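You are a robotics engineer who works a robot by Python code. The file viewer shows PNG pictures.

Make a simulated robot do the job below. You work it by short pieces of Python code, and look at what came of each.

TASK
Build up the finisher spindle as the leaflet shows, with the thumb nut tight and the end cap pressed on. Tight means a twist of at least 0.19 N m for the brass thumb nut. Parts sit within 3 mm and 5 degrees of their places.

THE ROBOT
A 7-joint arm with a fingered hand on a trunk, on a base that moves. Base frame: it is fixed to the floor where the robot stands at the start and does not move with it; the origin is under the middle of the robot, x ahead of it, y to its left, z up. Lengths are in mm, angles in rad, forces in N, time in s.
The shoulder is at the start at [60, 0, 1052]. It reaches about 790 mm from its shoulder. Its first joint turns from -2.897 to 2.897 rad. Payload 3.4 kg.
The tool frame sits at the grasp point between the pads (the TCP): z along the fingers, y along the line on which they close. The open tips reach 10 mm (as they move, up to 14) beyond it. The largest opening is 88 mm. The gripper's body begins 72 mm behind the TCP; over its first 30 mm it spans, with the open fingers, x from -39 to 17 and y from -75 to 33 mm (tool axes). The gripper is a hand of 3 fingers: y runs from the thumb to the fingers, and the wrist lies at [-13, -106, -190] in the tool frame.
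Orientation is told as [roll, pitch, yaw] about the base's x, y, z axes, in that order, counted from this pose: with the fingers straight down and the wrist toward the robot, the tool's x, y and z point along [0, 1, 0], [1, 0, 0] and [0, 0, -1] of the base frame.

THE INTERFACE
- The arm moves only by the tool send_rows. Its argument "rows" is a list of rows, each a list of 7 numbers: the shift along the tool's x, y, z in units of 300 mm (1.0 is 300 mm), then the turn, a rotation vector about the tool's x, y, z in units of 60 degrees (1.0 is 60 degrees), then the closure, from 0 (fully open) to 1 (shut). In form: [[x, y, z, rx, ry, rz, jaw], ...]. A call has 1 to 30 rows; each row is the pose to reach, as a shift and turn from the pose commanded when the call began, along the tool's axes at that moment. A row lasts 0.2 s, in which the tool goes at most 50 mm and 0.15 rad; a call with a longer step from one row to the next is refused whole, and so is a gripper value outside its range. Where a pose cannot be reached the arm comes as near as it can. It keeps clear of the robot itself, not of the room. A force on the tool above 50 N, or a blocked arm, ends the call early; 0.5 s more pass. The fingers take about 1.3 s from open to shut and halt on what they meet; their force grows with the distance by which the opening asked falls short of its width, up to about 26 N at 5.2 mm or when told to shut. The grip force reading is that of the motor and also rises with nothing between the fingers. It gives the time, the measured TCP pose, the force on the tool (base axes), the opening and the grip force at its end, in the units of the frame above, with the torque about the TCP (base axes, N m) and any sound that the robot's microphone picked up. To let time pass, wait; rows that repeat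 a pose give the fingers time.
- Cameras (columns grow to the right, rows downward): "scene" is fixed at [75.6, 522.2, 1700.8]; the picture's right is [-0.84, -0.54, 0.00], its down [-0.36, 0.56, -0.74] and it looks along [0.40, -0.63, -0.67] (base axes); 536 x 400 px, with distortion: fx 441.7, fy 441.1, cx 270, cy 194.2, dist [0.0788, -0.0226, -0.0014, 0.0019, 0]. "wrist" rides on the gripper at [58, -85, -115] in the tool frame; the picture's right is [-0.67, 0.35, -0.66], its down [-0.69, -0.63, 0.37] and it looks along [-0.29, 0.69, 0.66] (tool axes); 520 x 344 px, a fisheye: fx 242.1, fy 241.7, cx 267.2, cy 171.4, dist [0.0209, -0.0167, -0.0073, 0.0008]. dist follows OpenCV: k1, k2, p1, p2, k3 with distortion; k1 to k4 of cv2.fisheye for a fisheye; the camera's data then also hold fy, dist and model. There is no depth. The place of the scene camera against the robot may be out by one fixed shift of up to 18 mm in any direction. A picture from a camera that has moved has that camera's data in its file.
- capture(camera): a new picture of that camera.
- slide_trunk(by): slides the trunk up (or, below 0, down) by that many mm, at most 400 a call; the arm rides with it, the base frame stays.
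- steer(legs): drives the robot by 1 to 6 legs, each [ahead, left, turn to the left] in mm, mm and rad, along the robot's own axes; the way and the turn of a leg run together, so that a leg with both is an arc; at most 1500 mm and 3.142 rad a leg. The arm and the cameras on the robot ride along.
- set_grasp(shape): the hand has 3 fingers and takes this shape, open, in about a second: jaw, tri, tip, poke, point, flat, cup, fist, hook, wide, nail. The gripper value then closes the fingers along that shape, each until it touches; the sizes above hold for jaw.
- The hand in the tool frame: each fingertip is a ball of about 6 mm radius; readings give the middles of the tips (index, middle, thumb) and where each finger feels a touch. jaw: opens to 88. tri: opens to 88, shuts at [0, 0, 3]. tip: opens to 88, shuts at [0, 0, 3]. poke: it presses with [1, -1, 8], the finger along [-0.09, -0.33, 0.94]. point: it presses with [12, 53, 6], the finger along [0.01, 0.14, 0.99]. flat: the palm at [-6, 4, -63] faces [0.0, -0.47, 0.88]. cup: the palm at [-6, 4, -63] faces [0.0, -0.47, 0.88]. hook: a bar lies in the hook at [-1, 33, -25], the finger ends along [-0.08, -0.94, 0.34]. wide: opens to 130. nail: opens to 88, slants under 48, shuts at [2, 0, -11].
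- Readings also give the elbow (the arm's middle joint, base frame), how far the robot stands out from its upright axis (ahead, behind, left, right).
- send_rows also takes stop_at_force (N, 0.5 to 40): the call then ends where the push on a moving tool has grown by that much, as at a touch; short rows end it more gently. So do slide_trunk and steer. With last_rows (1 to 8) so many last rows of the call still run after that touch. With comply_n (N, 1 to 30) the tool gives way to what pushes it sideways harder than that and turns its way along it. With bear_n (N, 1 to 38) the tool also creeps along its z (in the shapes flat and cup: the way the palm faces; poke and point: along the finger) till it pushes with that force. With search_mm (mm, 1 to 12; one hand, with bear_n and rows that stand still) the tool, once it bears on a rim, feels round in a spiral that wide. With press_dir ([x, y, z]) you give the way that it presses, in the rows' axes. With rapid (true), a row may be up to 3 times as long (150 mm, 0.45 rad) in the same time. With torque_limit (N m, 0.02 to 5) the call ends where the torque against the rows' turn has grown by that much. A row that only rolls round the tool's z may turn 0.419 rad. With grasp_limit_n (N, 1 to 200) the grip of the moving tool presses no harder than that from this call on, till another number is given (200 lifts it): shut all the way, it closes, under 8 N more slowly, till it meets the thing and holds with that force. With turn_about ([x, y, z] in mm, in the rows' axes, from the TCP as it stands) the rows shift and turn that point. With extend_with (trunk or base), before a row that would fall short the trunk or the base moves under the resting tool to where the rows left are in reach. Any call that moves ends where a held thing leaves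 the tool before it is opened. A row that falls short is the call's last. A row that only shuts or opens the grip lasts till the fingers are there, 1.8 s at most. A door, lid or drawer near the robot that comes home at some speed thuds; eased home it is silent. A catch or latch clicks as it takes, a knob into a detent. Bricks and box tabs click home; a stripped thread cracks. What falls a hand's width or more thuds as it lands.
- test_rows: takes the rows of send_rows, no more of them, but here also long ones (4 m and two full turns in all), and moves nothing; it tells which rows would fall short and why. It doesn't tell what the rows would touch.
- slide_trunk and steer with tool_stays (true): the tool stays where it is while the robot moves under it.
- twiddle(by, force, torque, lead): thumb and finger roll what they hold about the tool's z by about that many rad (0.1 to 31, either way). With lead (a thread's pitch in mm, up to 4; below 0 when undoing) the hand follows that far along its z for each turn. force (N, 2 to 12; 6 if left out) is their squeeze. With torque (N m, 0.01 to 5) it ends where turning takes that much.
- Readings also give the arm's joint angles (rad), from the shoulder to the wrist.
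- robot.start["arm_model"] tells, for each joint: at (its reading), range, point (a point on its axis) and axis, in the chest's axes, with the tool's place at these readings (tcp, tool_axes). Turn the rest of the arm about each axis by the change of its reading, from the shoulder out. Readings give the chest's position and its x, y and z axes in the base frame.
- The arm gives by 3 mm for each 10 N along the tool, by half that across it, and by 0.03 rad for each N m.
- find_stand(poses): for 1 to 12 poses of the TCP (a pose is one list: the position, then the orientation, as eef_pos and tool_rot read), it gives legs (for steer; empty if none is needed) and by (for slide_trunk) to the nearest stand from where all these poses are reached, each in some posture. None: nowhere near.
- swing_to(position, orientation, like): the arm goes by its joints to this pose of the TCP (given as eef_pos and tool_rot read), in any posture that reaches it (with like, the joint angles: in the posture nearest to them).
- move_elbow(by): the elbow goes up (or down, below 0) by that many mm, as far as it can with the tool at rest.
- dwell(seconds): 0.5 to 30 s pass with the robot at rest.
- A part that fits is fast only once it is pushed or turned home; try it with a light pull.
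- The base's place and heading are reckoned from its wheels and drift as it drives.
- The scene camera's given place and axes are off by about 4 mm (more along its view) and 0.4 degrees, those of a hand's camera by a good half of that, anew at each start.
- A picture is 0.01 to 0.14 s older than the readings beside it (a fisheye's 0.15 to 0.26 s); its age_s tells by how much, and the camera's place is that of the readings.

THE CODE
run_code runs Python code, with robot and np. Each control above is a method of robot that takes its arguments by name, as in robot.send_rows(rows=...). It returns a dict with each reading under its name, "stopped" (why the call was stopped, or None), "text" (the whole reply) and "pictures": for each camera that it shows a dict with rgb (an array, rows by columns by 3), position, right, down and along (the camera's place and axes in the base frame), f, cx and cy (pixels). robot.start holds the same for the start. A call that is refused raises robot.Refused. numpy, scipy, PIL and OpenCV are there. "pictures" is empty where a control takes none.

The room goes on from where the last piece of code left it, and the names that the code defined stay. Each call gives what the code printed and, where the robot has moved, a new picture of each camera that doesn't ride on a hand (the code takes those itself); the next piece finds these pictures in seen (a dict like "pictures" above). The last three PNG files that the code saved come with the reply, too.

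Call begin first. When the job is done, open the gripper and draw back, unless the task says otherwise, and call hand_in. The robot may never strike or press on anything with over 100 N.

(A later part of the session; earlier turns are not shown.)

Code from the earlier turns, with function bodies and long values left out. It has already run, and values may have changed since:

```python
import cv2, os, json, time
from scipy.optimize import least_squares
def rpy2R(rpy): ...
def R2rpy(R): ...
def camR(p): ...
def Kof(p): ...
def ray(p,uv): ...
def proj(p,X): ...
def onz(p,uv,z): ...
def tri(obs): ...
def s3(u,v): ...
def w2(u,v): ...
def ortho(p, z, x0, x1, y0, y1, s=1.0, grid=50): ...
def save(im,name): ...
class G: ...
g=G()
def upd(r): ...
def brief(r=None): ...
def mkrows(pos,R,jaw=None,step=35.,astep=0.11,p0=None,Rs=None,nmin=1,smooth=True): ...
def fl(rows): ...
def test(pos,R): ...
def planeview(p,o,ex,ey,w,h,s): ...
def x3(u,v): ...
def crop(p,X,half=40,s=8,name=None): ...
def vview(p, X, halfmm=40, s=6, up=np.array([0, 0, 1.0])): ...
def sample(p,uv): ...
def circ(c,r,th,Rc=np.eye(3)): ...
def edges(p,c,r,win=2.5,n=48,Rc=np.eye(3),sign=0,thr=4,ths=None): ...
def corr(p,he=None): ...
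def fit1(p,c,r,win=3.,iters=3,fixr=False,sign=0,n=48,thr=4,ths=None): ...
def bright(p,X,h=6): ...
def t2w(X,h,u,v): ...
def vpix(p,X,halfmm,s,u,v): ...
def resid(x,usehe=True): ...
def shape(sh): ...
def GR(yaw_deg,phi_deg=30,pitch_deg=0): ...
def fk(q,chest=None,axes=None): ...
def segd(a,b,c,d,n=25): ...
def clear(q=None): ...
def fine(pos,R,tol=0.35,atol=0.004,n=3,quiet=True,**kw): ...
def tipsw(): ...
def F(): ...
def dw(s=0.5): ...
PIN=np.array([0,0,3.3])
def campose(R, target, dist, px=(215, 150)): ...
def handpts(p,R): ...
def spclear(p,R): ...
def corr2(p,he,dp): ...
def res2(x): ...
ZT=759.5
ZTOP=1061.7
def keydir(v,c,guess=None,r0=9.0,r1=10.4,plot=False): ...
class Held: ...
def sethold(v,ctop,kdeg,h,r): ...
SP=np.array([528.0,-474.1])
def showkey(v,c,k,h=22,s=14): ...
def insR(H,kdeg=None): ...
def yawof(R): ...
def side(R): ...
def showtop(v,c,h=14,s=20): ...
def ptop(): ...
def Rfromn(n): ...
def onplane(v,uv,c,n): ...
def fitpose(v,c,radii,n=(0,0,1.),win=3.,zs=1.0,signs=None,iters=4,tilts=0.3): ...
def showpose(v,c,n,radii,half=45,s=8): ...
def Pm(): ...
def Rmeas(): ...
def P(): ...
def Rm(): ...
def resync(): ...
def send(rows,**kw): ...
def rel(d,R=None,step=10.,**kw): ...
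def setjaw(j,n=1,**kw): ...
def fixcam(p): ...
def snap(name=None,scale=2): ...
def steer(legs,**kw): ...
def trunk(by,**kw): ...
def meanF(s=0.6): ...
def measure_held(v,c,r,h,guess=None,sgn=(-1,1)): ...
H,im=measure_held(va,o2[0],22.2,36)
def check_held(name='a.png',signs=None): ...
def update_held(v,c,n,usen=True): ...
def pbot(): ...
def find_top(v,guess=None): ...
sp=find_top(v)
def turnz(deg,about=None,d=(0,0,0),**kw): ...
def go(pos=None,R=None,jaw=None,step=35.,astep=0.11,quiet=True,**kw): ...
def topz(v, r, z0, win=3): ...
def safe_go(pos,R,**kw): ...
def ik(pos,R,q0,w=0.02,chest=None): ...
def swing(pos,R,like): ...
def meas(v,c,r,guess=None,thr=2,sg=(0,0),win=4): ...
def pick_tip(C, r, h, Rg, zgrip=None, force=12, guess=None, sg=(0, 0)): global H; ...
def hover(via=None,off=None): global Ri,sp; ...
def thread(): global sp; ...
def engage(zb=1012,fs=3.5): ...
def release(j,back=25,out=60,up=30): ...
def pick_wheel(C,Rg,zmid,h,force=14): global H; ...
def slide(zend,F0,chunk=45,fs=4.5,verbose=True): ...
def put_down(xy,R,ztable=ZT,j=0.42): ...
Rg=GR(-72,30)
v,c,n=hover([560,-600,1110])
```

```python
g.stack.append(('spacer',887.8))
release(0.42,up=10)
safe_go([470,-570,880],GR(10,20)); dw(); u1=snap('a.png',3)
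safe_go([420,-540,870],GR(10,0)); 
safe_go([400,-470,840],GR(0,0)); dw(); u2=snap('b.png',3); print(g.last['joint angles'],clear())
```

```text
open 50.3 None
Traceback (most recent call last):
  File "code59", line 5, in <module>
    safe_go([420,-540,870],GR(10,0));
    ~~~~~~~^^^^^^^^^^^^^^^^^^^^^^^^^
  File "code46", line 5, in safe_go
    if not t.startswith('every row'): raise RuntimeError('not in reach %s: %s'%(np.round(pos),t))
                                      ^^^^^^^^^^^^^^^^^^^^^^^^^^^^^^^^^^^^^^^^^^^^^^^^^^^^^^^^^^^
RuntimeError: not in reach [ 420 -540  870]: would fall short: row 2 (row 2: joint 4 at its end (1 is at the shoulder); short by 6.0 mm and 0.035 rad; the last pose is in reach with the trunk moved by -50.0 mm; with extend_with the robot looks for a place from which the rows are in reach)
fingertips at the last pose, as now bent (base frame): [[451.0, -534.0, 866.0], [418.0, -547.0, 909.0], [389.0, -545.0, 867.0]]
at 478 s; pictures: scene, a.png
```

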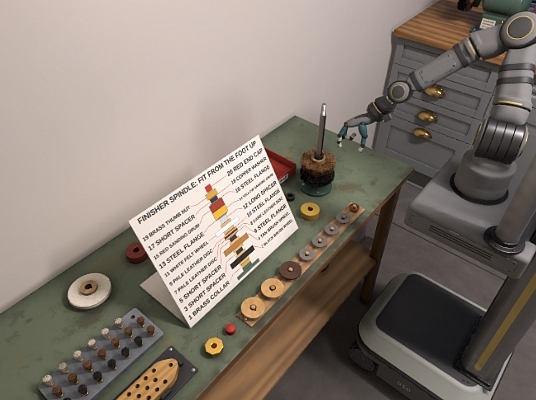

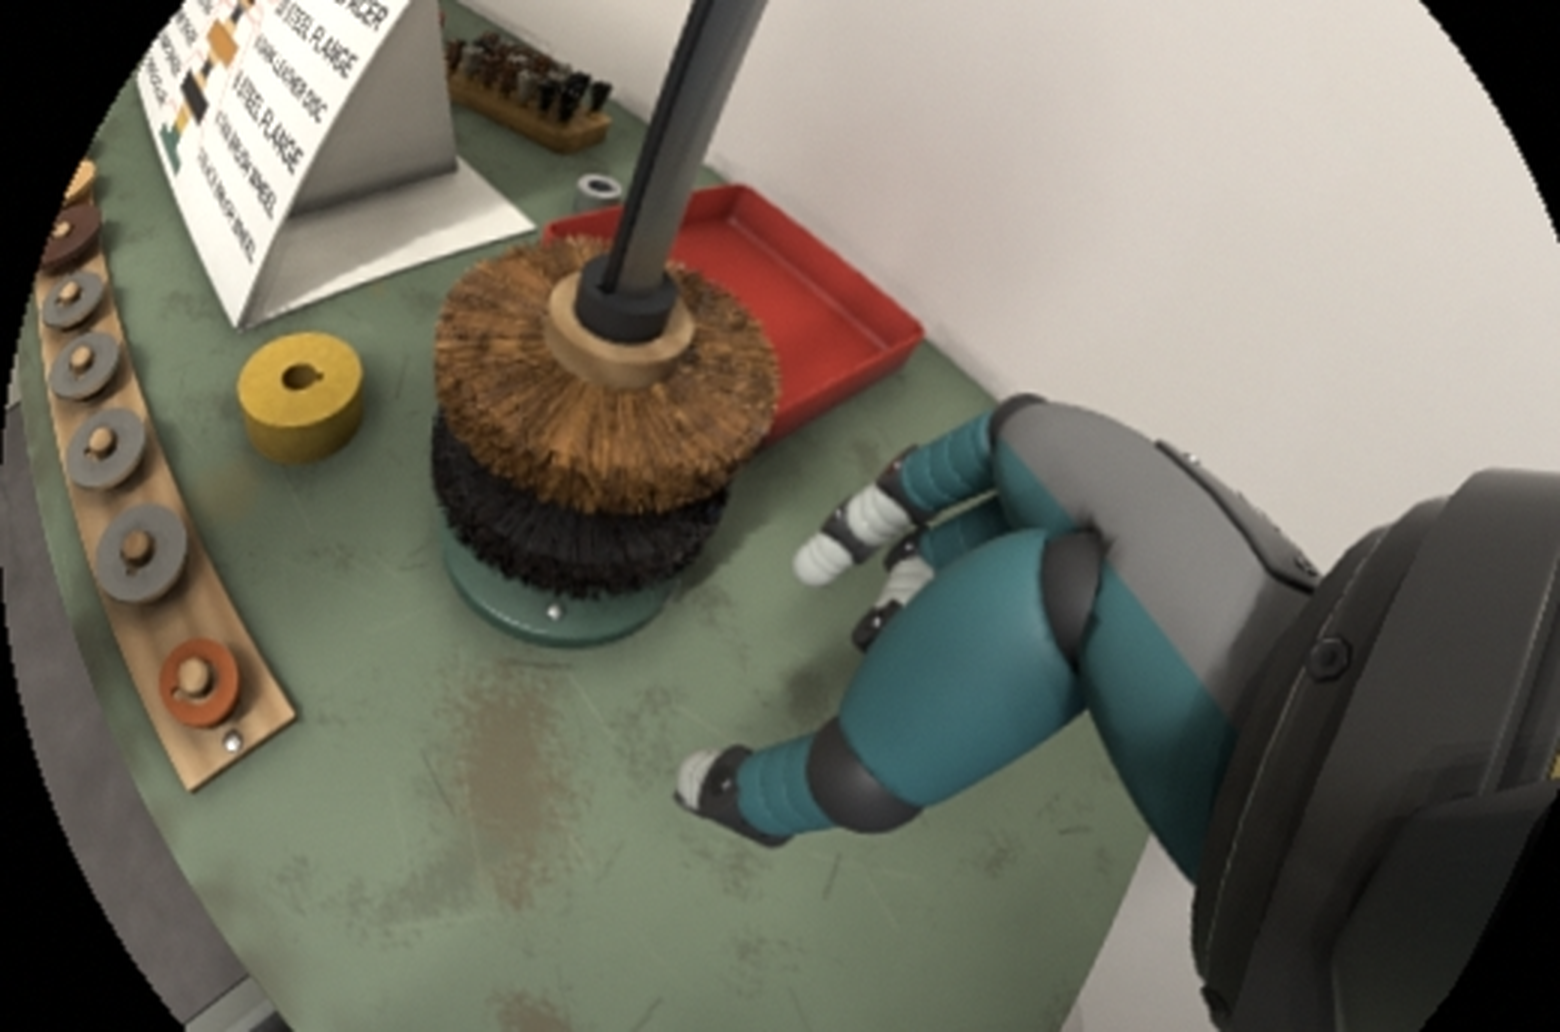

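```python
safe_go([470,-620,900],GR(5,25)); safe_go([450,-620,1110],GR(0,25))
steer([[-120,0,0],[0,245,0]]); brief(); print(g.last['joint angles'])
safe_go([400,-380,950],GR(-10,20)); dw(); u1=snap('a.png',2)
safe_go([400,-385,830],GR(-10,30)); dw(); u2=snap('b.png',3); print(g.last['joint angles'],clear())
```

```text
base [-64.5, -323.8, -0.115] None
t 484.0 pos [359.0, -358.3, 1108.1] rot [0.43, -0.002, 0.009] F [0.2, -0.6, -0.2] T [0.03, 0.04, -0.02] w 50.3 gf 0.1 stop None
[2.066, 0.644, 2.14, 2.011, -0.141, 0.845, 0.068]
[1.339, 0.881, 1.04, 2.227, -0.328, -0.014, -0.094] {'fore': 251, 'wr': 206, 'elbow': array([  53., -538., 1195.]), 'wrist': array([ 277., -472.,  987.])}
at 488 s; pictures: scene, a.png, b.png
```

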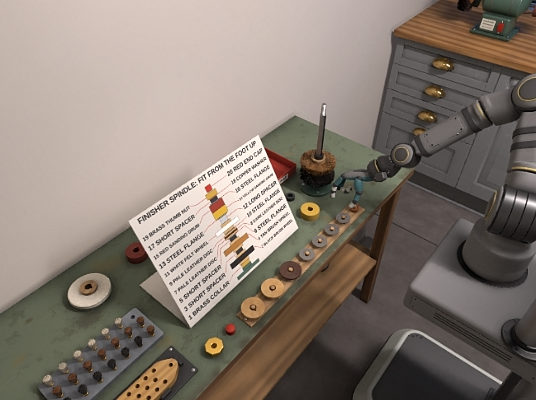

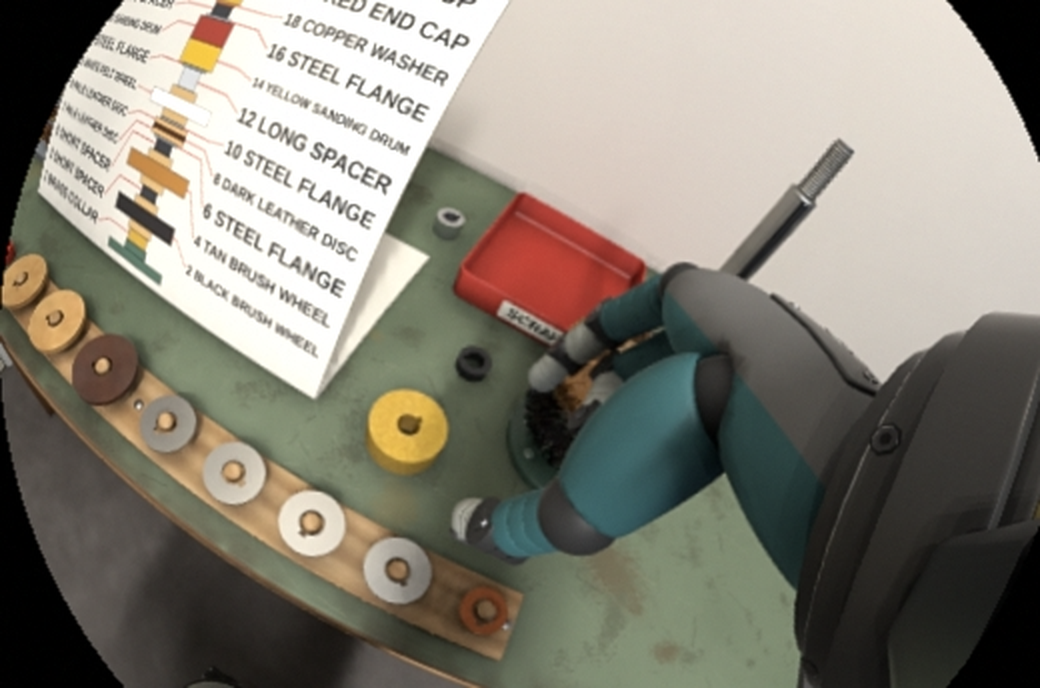

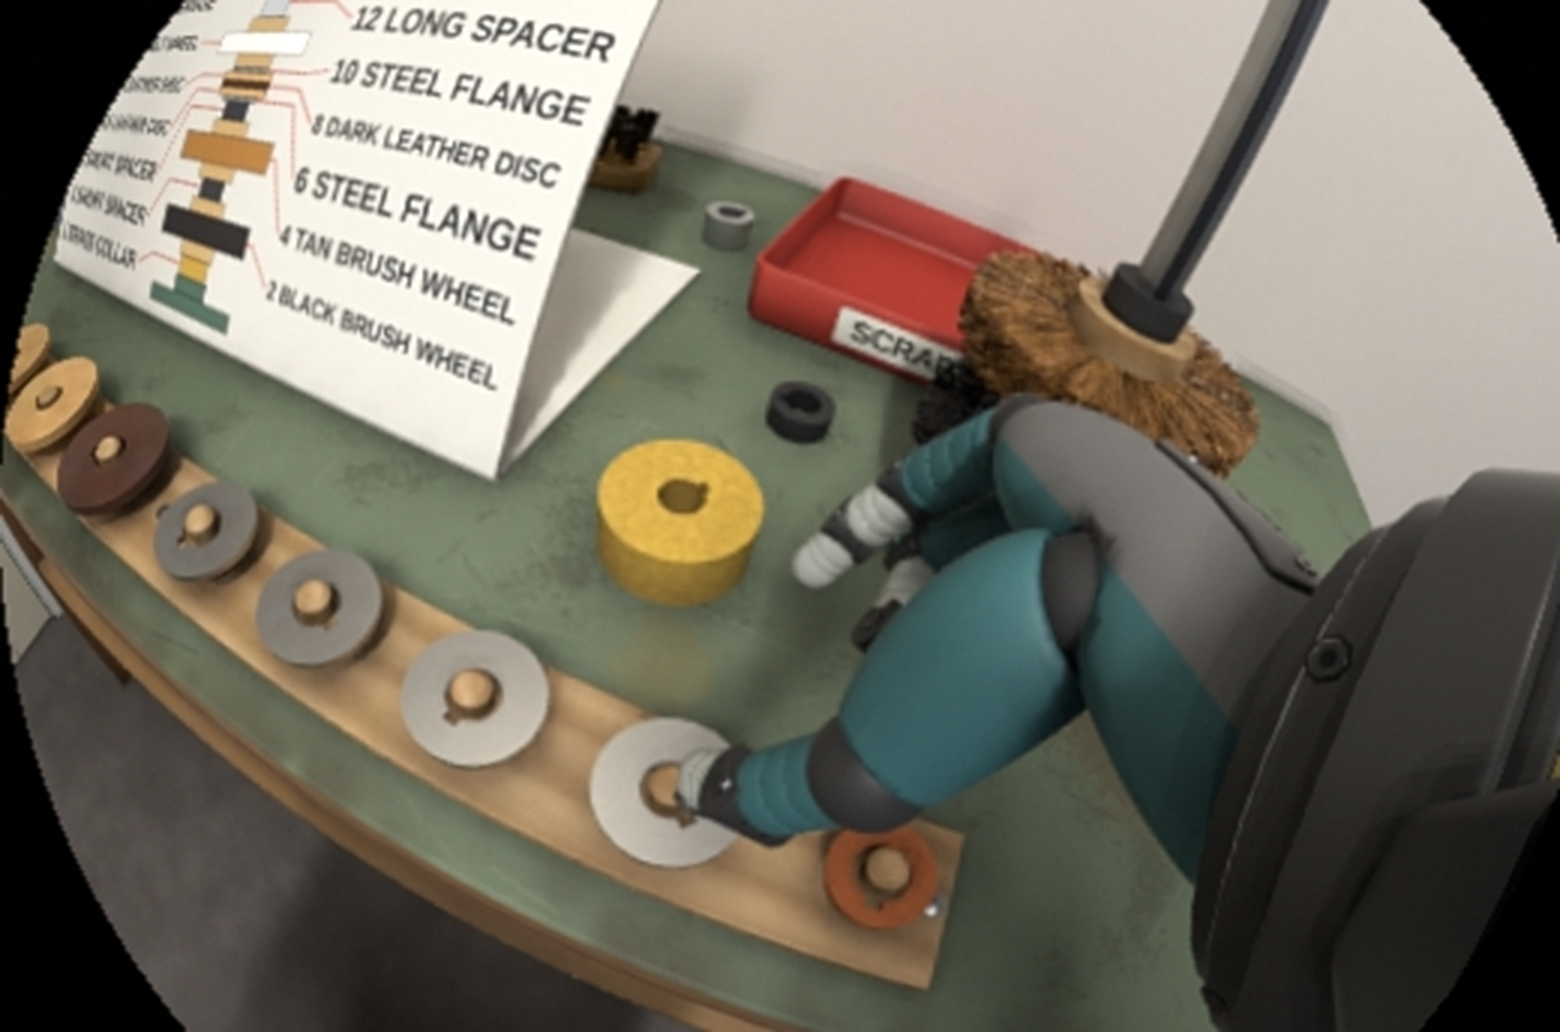

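```python
safe_go([405,-330,830],GR(-60,30)); dw(); u3=snap('a.png',2); print(g.last['joint angles'],clear())
def fitmulti(vs,c,r,win=5,sign=0):
    E=[]
    for v in vs:
        o=fit1(v,c,r,win,sign=sign,fixr=True)
        if o is None: continue
        o=fit1(v,o[0],r,1.8,sign=sign)
        if o is not None and o[3]>0.45: E.append((v,o[2]))
    f=lambda a: np.concatenate([np.linalg.norm(onz(v,uv,a[2])[:,:2]-a[:2],axis=1)-a[3] for v,uv in E])
    s_=least_squares(f,np.r_[c,r],loss='soft_l1',f_scale=0.3); return s_.x,len(E),np.sqrt(np.mean(s_.fun**2))
FL=[]
for px,r_ in [((885,878),15),((668,790),21.5),((475,698),21.5),((320,606),21.5),((205,530),21.5),((113,457),29)]:
    c=onz(u2,x3(*px),776); o=fitmulti([u1,u2,u3],c,r_); print(o); FL.append(o[0])
print('strip',tri([(u2,x3(963,836)),(u1,w2(523,595))]),tri([(u2,x3(928,988)),(u1,w2(499,659))]))
save(np.hstack([ortho(u1,776,340,470,-470,-150,4,0)]),'b.png')
```

```text
[0.548, 0.55, 0.806, 2.417, 0.944, -0.824, 0.079] {'fore': 323, 'wr': 273, 'elbow': array([ 138., -407., 1252.]), 'wrist': array([ 262., -292.,  989.])}
(array([ 376.63, -430.66,  775.68,   15.68]), 2, np.float64(0.24519103597296427))
(array([ 383.35, -370.5 ,  778.42,   21.14]), 2, np.float64(0.2796267226564608))
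(array([ 389.53, -311.25,  780.71,   20.87]), 3, np.float64(0.3214181761111313))
(array([ 396.52, -252.38,  780.67,   20.78]), 3, np.float64(0.33542376656116796))
(array([ 403.22, -194.28,  781.74,   20.66]), 3, np.float64(0.40842596624090316))
(array([ 411.76, -124.08,  783.79,   28.48]), 2, np.float64(0.37866661178442584))
strip (array([ 397.57, -458.  ,  763.46]), [[-0.2, -0.1], [0.1, 0.1]]) (array([ 349.09, -452.04,  763.45]), [[-0.5, -0.5], [0.3, 0.4]])
at 491 s; pictures: scene, a.png, b.png
```

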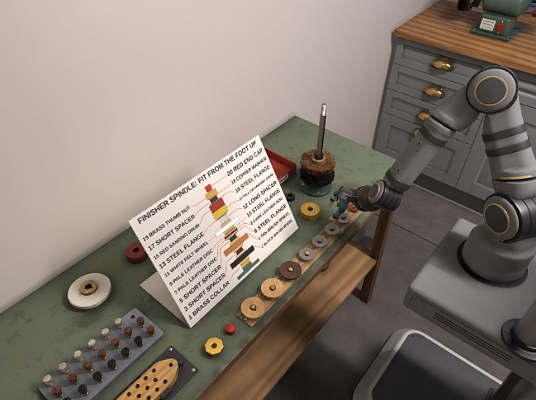

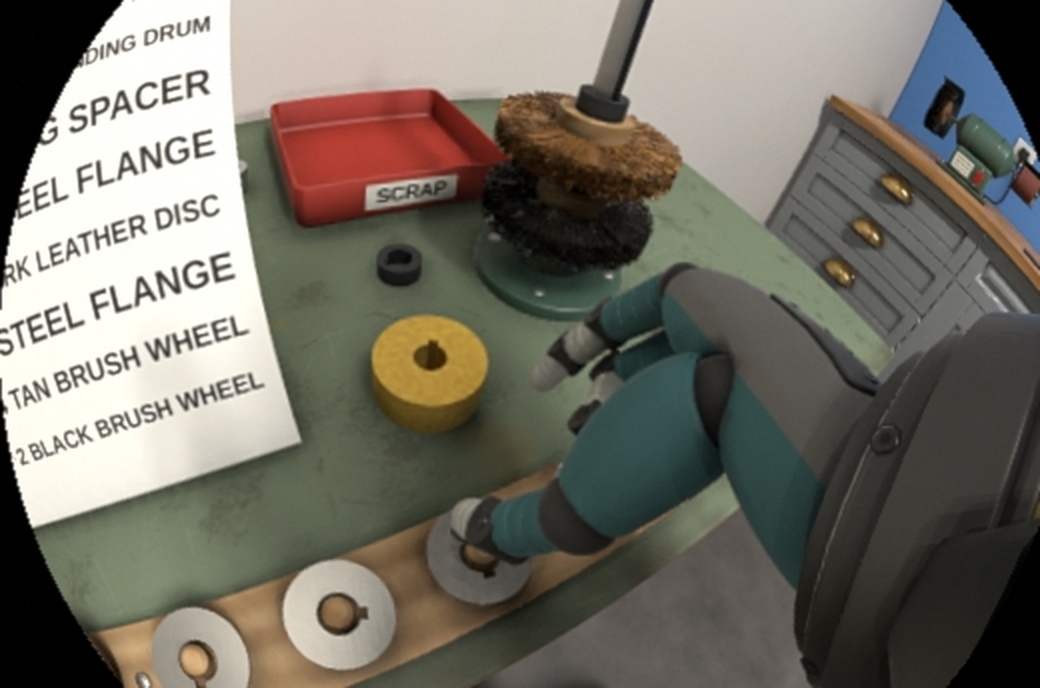

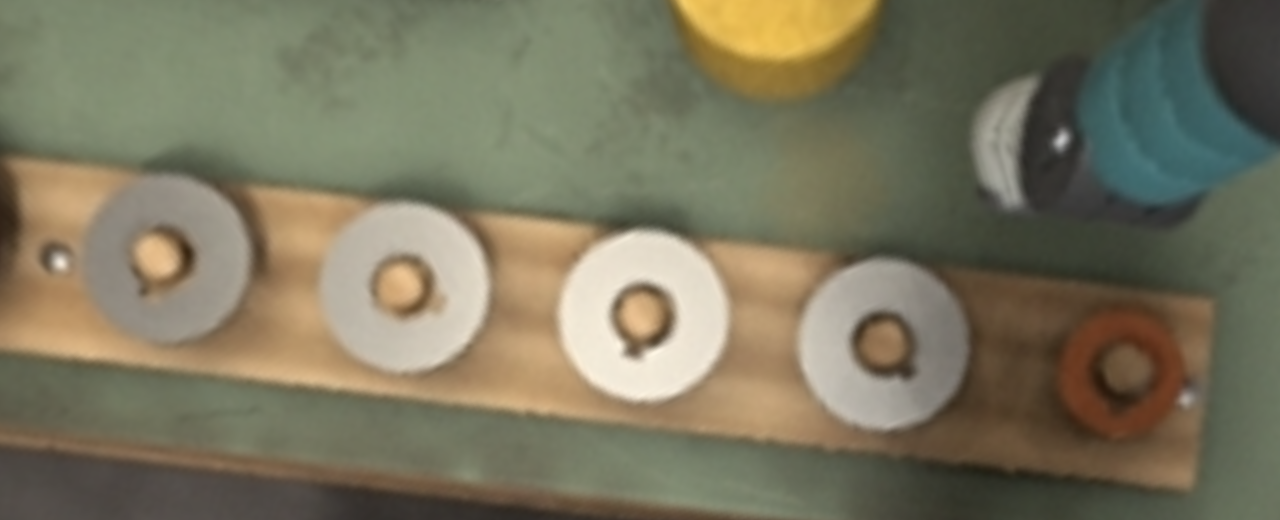

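```python
setjaw(0.33,2); Rg=GR(-15,30); C=FL[2][:3].copy(); C[2]=779
safe_go(C+[0,0,45]-side(Rg)*25-Rg@PIN,Rg); dw(); u4=snap()
safe_go(C+[0,0,14]-side(Rg)*12-Rg@PIN,Rg); dw(); u5=snap('a.png')
for vs_ in ([u1,u5],[u1,u4,u5],[u1,u2,u3,u4,u5]): print(fitmulti(vs_,C,21))
for v in (u1,u2,u3,u4,u5):
    o=fit1(v,C,21,5); print(o[0],o[1],o[3],v['position'][2])
save(showkey(u5,o[0],165,26,12),'b.png'); print(g.last['width'],g.last['fingertips'],g.last['joint angles'])
```

```text
(array([ 391.  , -310.93,  776.68,   21.19]), 2, np.float64(0.19843087202300097))
(array([ 391.03, -311.1 ,  776.63,   21.22]), 3, np.float64(0.27673436768129467))
(array([ 389.56, -311.19,  779.8 ,   20.88]), 5, np.float64(0.41042115345841085))
[ 390.48 -311.19  779.  ] 20.964584342835714 1.0 1081.6105216425208
[ 390.03 -310.57  779.  ] 21.045783946457224 0.9791666666666666 961.5197948116039
[ 389.69 -311.85  779.  ] 21.164600328923257 0.75 962.5215660014538
[ 389.79 -311.62  779.  ] 20.984939988458475 1.0 958.2834173356864
[ 389.56 -310.92  779.  ] 20.949155614040198 0.9166666666666666 927.9600506087696
56.0 [[0.1, 34.5, 3.2], [-7.2, -2.8, -40.0], [0.2, -36.6, 1.9]] [1.004, 0.777, 0.826, 2.372, -0.225, -0.361, 0.056]
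at 496 s; pictures: scene, a.png, b.png
```

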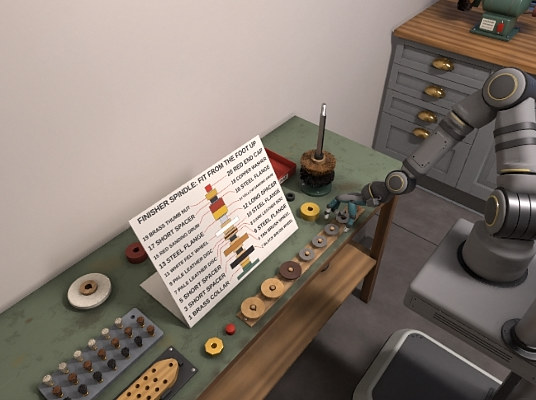

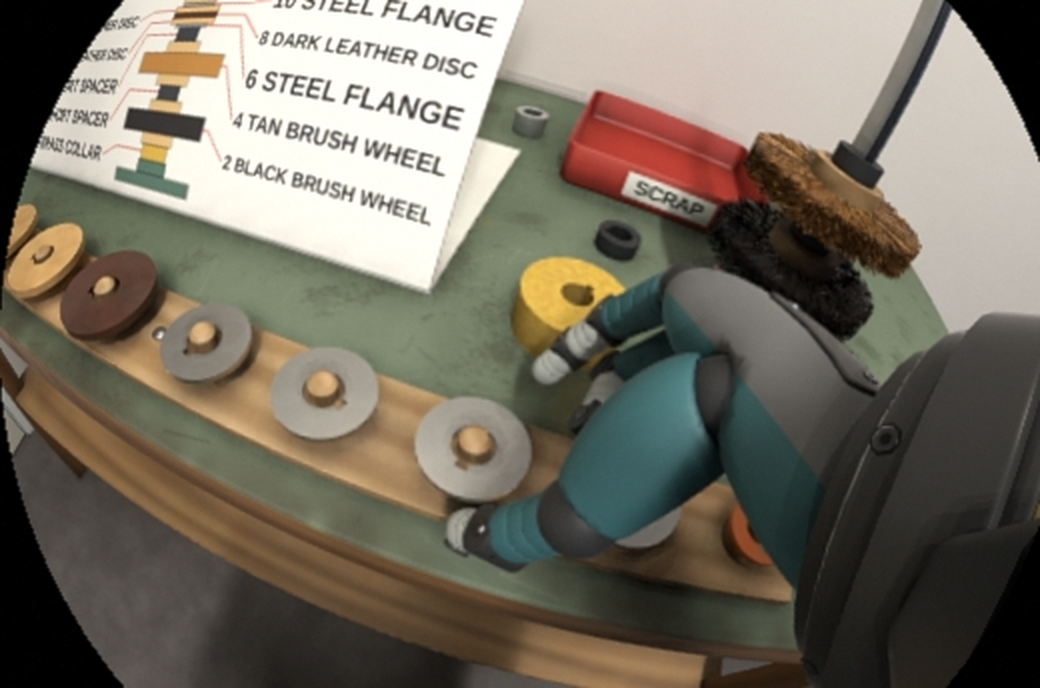

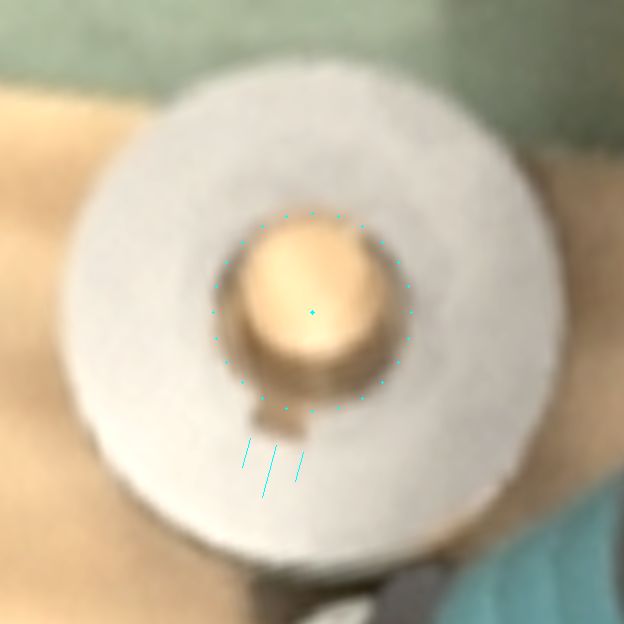

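```python
v,c,n=pick_tip([389.6,-311,778.8],21,2,Rg,zgrip=777.4,force=10,guess=165); print(g.last['joint angles'],clear())
```

```text
rim [ 390.2  -311.56  778.8 ] 20.9 0.9 bore [ 389.98 -311.47] 8.13 0.77 key [164.5, 23.0, 86.0]
  rim [ 389.97 -311.15  778.8 ] 20.63 0.85 bore [ 389.96 -311.43] 8.12 0.85 key [165.5, 23.0, 78.0]
  off [-0.14  0.03  0.  ]
t 501.9 pos [389.7, -311.7, 781.9] rot [0.522, 0.002, -0.259] F [0.2, 0.8, -0.5] T [-0.01, -0.01, 0.03] w 36.1 gf 9.7 stop None
   [[0.5, 22.7, 2.4], [-6.0, -2.5, -47.8], [-0.1, -26.7, 2.0]] [[-1.2, 19.6, 3.3], None, [-0.1, -22.1, 1.5]]
  rim [ 389.07 -311.64  778.8 ] 20.43 0.83 bore [ 388.93 -312.26] 8.14 0.71 key [163.5, 23.0, 102.0]
held top [-0.16 -0.91  1.9 ] up [ 0.5  -0.   -0.87] key [ 0.02 -1.    0.01]
   35.0 [[-1.1, 20.9, 3.3], None, [-0.9, -22.5, 3.3]]
shift [ 0.24 -0.68 -1.4 ] tilt deg [-1.4  -0.44] was [0.06 0.  ] inl 0.78
[0.951, 0.752, 0.824, 2.374, -0.178, -0.372, 0.066] {'fore': 280, 'wr': 242, 'elbow': array([ 116., -489., 1217.]), 'wrist': array([ 261., -388.,  959.])}
at 504 s; pictures: scene, b.png, a.png
```

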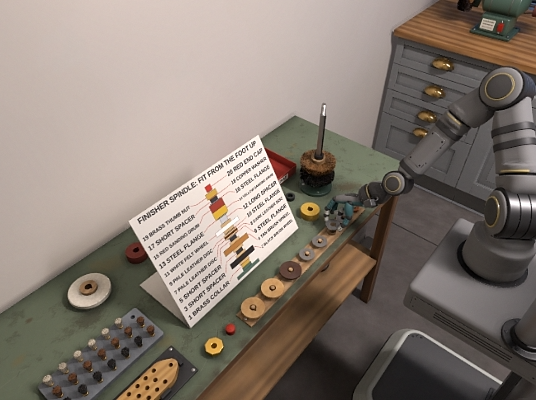

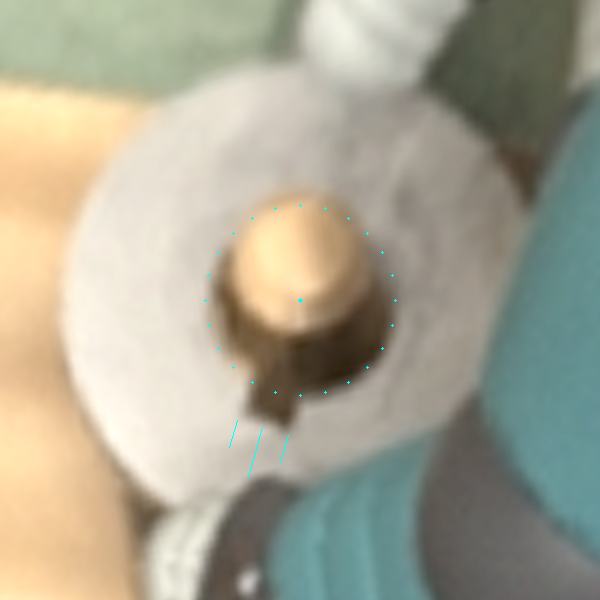

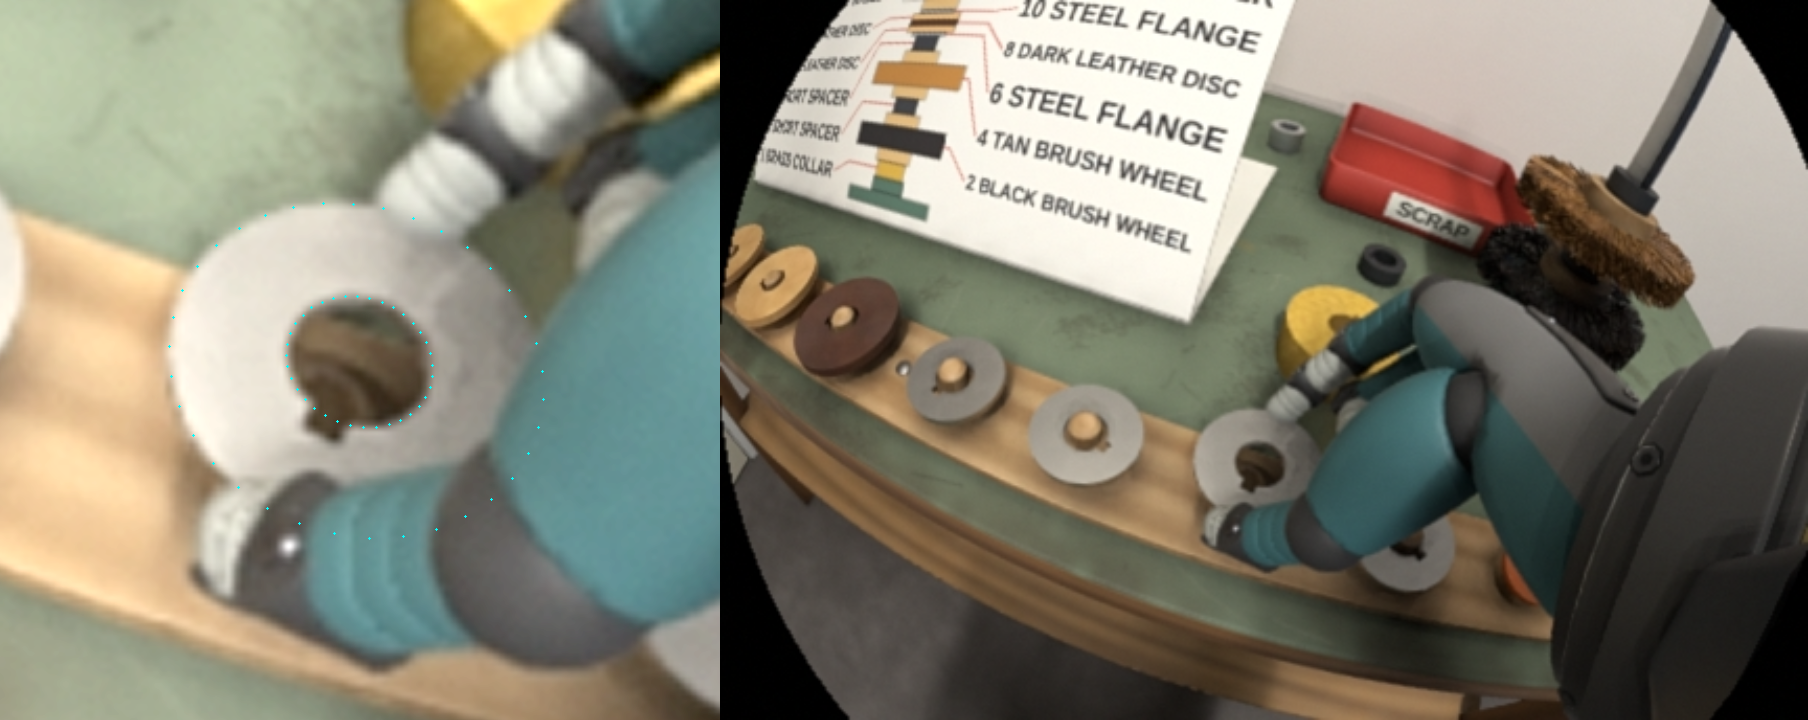

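```python
def find_top(v,guess=None,rad=9):
    c=np.r_[SP if guess is None else guess,ZTOP]; s_=4; h=rad+8
    im=ortho(v,ZTOP,c[0]-h,c[0]+h,c[1]-h,c[1]+h,s_,0).astype(np.float32)
    gx=cv2.Sobel(im,cv2.CV_32F,1,0,ksize=3)/8; gy=cv2.Sobel(im,cv2.CV_32F,0,1,ksize=3)/8
    th=np.linspace(0,2*np.pi,40,endpoint=False); best=(-1e9,)
    gm=np.sqrt((gx**2+gy**2).sum(2))
    for i in range(8*s_,im.shape[0]-8*s_):
        for j in range(8*s_,im.shape[1]-8*s_):
            I=np.round(i+5.05*s_*np.sin(th)).astype(int); J=np.round(j+5.05*s_*np.cos(th)).astype(int)
            e=np.linalg.norm(gx[I,J]*np.cos(th)[:,None]+gy[I,J]*np.sin(th)[:,None],axis=1)
            I2=np.round(i+2.8*s_*np.sin(th)).astype(int); J2=np.round(j+2.8*s_*np.cos(th)).astype(int)
            sc=np.sqrt(e).mean()-np.sqrt(gm[I2,J2]).mean()
            if sc>best[0]: best=(sc,i,j)
    c0=np.array([c[0]+h-best[1]/s_,c[1]+h-best[2]/s_,ZTOP])
    o=fit1(v,c0,5.05,1.2,fixr=True)
    print('spindle',o[0],round(o[3],2),'score',round(best[0],2)); return o[0][:2]
update_held(v,c,n,False)
print(onz(u1,w2(845,147),ZTOP))
safe_go([400,-400,950],Rg); v,c,n=hover([430,-500,1090],off=44); save(g.im1,'b.png'); save(cv2.resize(v['rgb'],(1040,688)),'a.png')
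```

```text
[ 515.09 -460.59 1061.7 ]
insert yaw -5.8
shift [ 0.01 -0.97  0.02] tilt deg [-2.   -5.07] was [-0.08 -0.05] inl 0.72
spindle [ 527.19 -469.   1061.7 ] 0.88 score 2.76
[1.066, 0.965, 1.285, 1.023, -0.356, 1.065, -0.054]
at 510 s; pictures: scene, b.png, a.png
```

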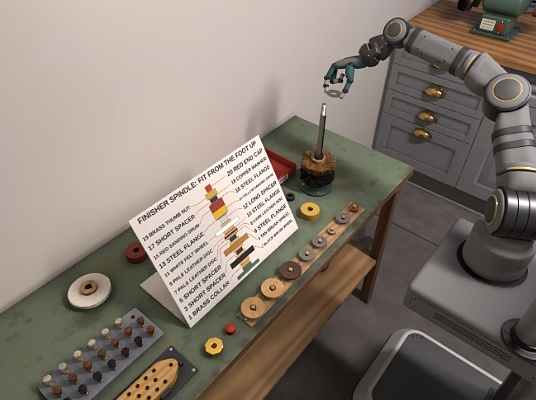

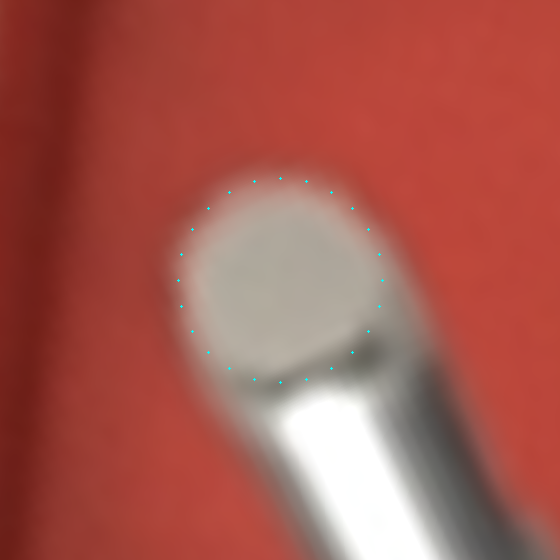

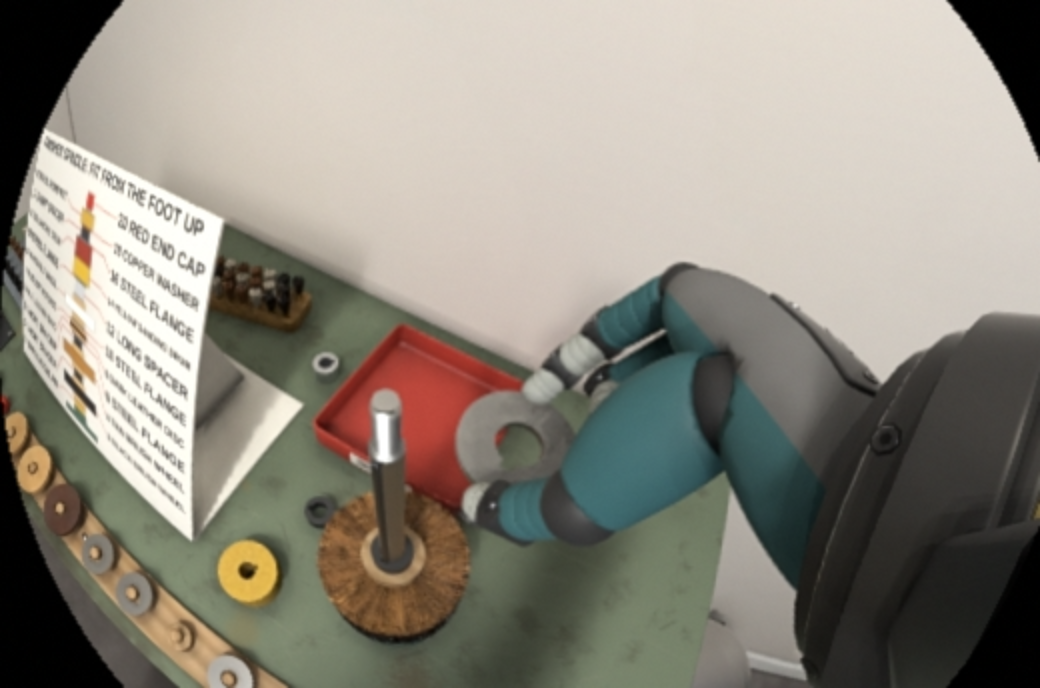

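```python
SP=sp.copy(); save(showpose(v,c,n,[21,8.2],50,7),'c.png'); update_held(v,c,n,False)
if thread(): print(engage(1016))
```

```text
on thread: part moved [1.12 0.46 0.38] inl 0.74 spindle-part [-0.   -0.92] 0.98 key [164.5, 13.0, 43.0]
engage [-0.4 -0.7 -0.6] [ 527.69 -469.45 1016.07]
True
at 519 s; pictures: scene, c.png, a.png, b.png
```

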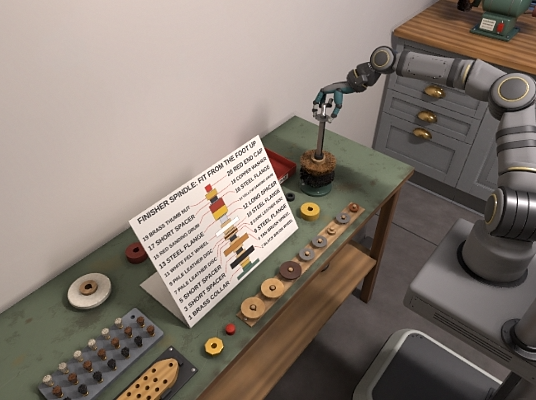

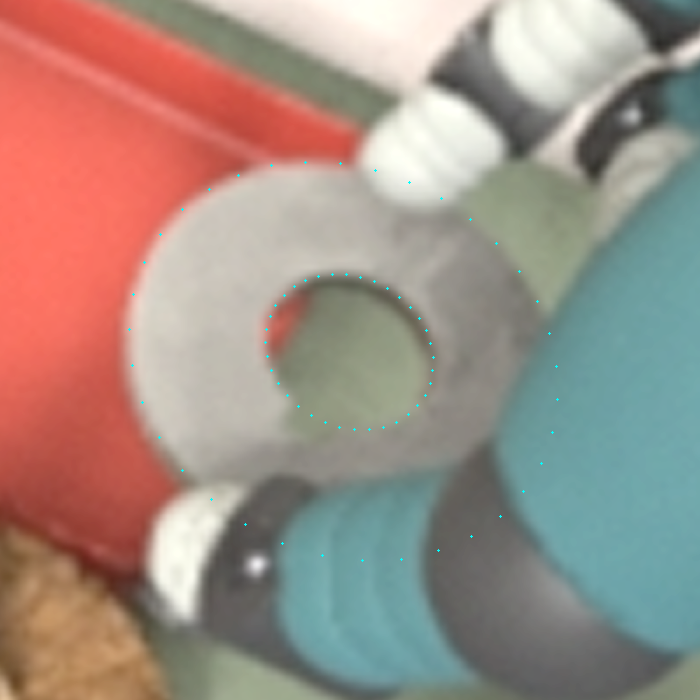

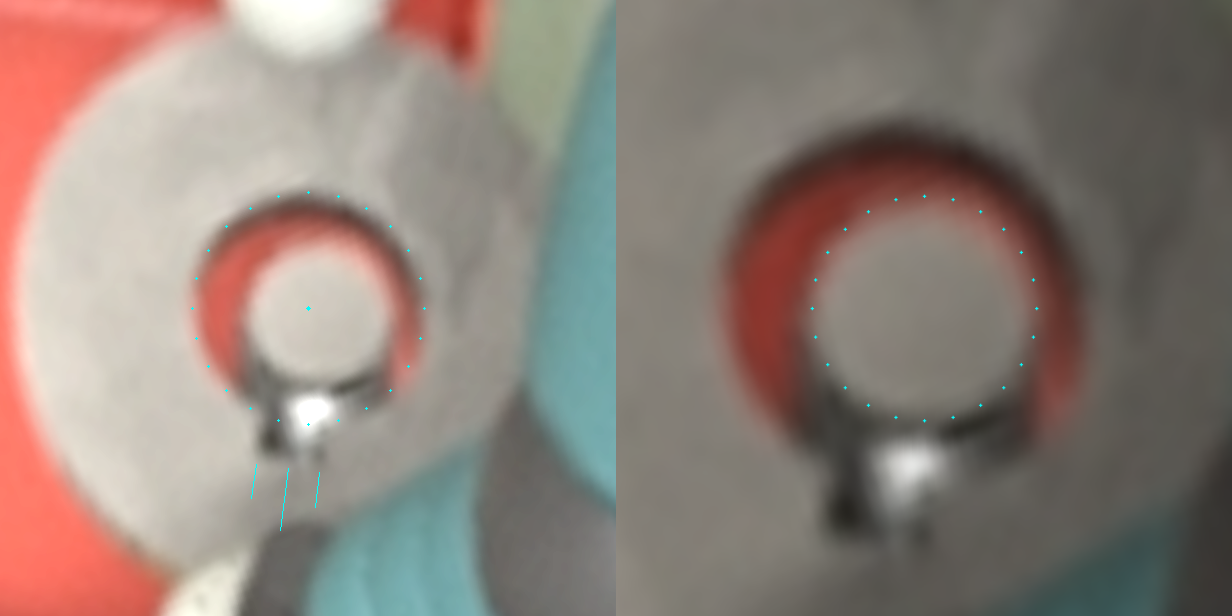

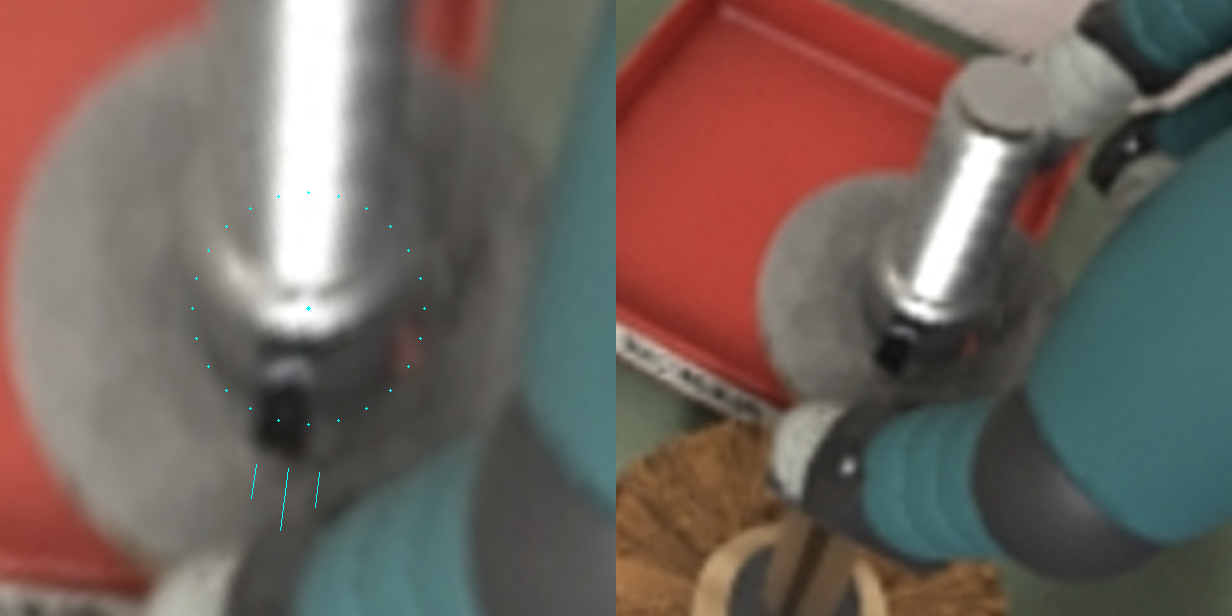

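```python
t=test(P()+[0,0,-135],Rm()); assert t.startswith('every'),t
print(slide(889.8-3,np.array([0,0,-0.2]),fs=3.5)); print(ptop(),clear(),g.last['touch']); g.stack.append(('flange',ptop()[2]))
release(0.33,up=10); dw(); v=snap('a.png'); print(topz(v,21,890))
safe_go([420,-450,920],GR(-10,30)); safe_go([410,-150,880],GR(-10,30)); dw(); u1=snap()
safe_go([425,-50,850],GR(-10,30)); dw(); u2=snap('b.png'); print(g.last['joint angles'])
save(ortho(u1,782,370,480,-170,70,5,0),'c.png')
```

```text
z 973.1 F [ 0.1 -0.5  0.3] w 35.3 
 z 928.1 F [ 0.9  1.  -0.4] w 35.4 
 z 900.9 F [0.  0.8 0. ] w 35.3 
  [stop] [527.7, -469.2, 893.3] [0.1, 0.8, 1.8] stopped in row 10: the force on the tool changed by as much as was asked; t
 z 890.6 F [0.3 0.5 2.7] w 35.7 stop
stop
[ 527.89 -468.59  890.58] {'fore': 147, 'wr': 99, 'elbow': array([ 114., -545., 1139.]), 'wrist': array([ 413., -562., 1052.])} [[-0.6, 20.6, 2.7], None, [0.3, -20.1, 2.1]]
open 58.4 None
(array([ 527.64, -468.32,  893.49]), np.float64(0.8787878787878788))
[-0.337, 0.564, 0.386, 2.035, 0.771, -0.349, -0.026]
at 543 s; pictures: scene, a.png, b.png, c.png
```

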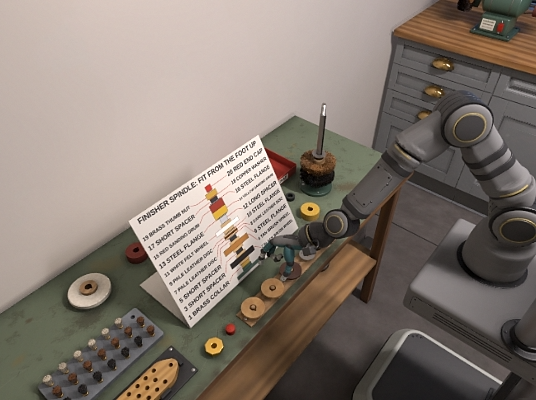

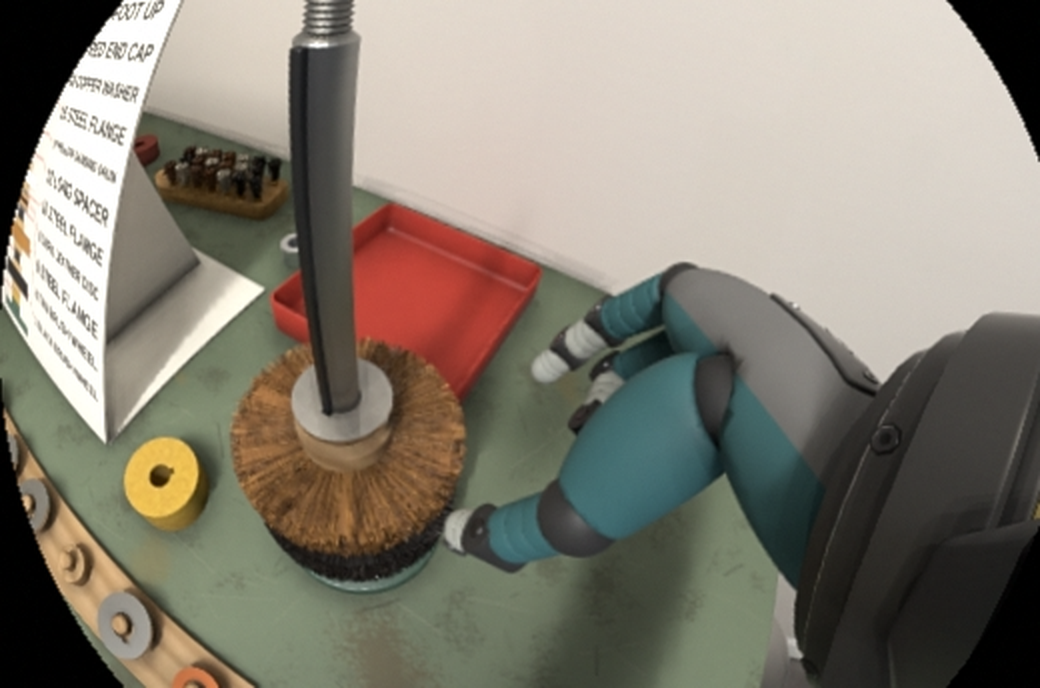

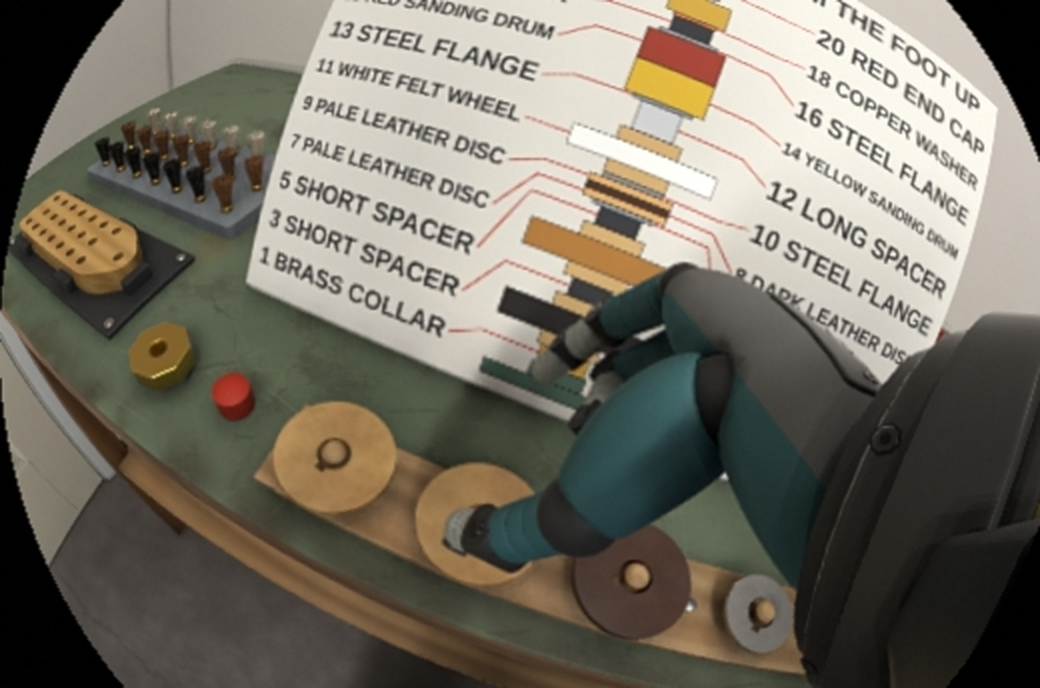

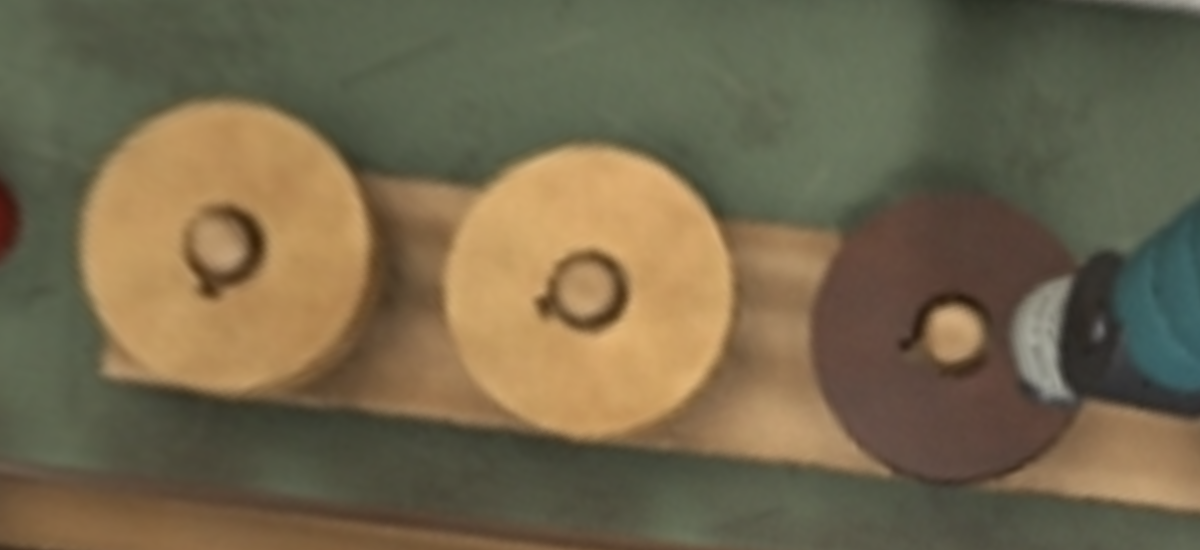

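```python
setjaw(0.17,2); print(g.last['width'],g.last['fingertips'])
Rg=GR(-42,30); C=np.array([421.7,-48,781.5])
safe_go(C+[0,0,16]-side(Rg)*18-Rg@PIN,Rg); dw(); u5=snap('a.png')
print(fitmulti([u1,u5],C,29))
for v in (u1,u2,u5):
    o=fit1(v,C,29,5); print(o[0],o[1],o[3],v['position'][2])
for v in (u1,u2,u5):
    o=fit1(v,[430.5,25,781.5],29,5); print(o[0],o[1],o[3],v['position'][2])
```

```text
71.5 [[0.1, 41.6, 2.5], [-7.0, -2.7, -41.1], [0.3, -42.6, 1.8]]
(array([422.92, -46.52, 779.06,  29.21]), 2, np.float64(0.2408778472911586))
[422.1  -47.47 781.5 ] 28.852114526477102 0.9791666666666666 1012.7917448723424
[421.4  -47.65 781.5 ] 28.914059352453307 0.875 981.5839443686302
[421.43 -45.96 781.5 ] 28.79050537712087 0.9583333333333334 932.9364589443369
[431.11  25.42 781.5 ] 28.97505649486878 0.9375 1012.7917448723424
[430.    25.41 781.5 ] 28.820671866285423 0.9583333333333334 981.5839443686302
[429.93  26.69 781.5 ] 28.72328147454346 1.0 932.9364589443369
at 547 s; pictures: scene, a.png
```

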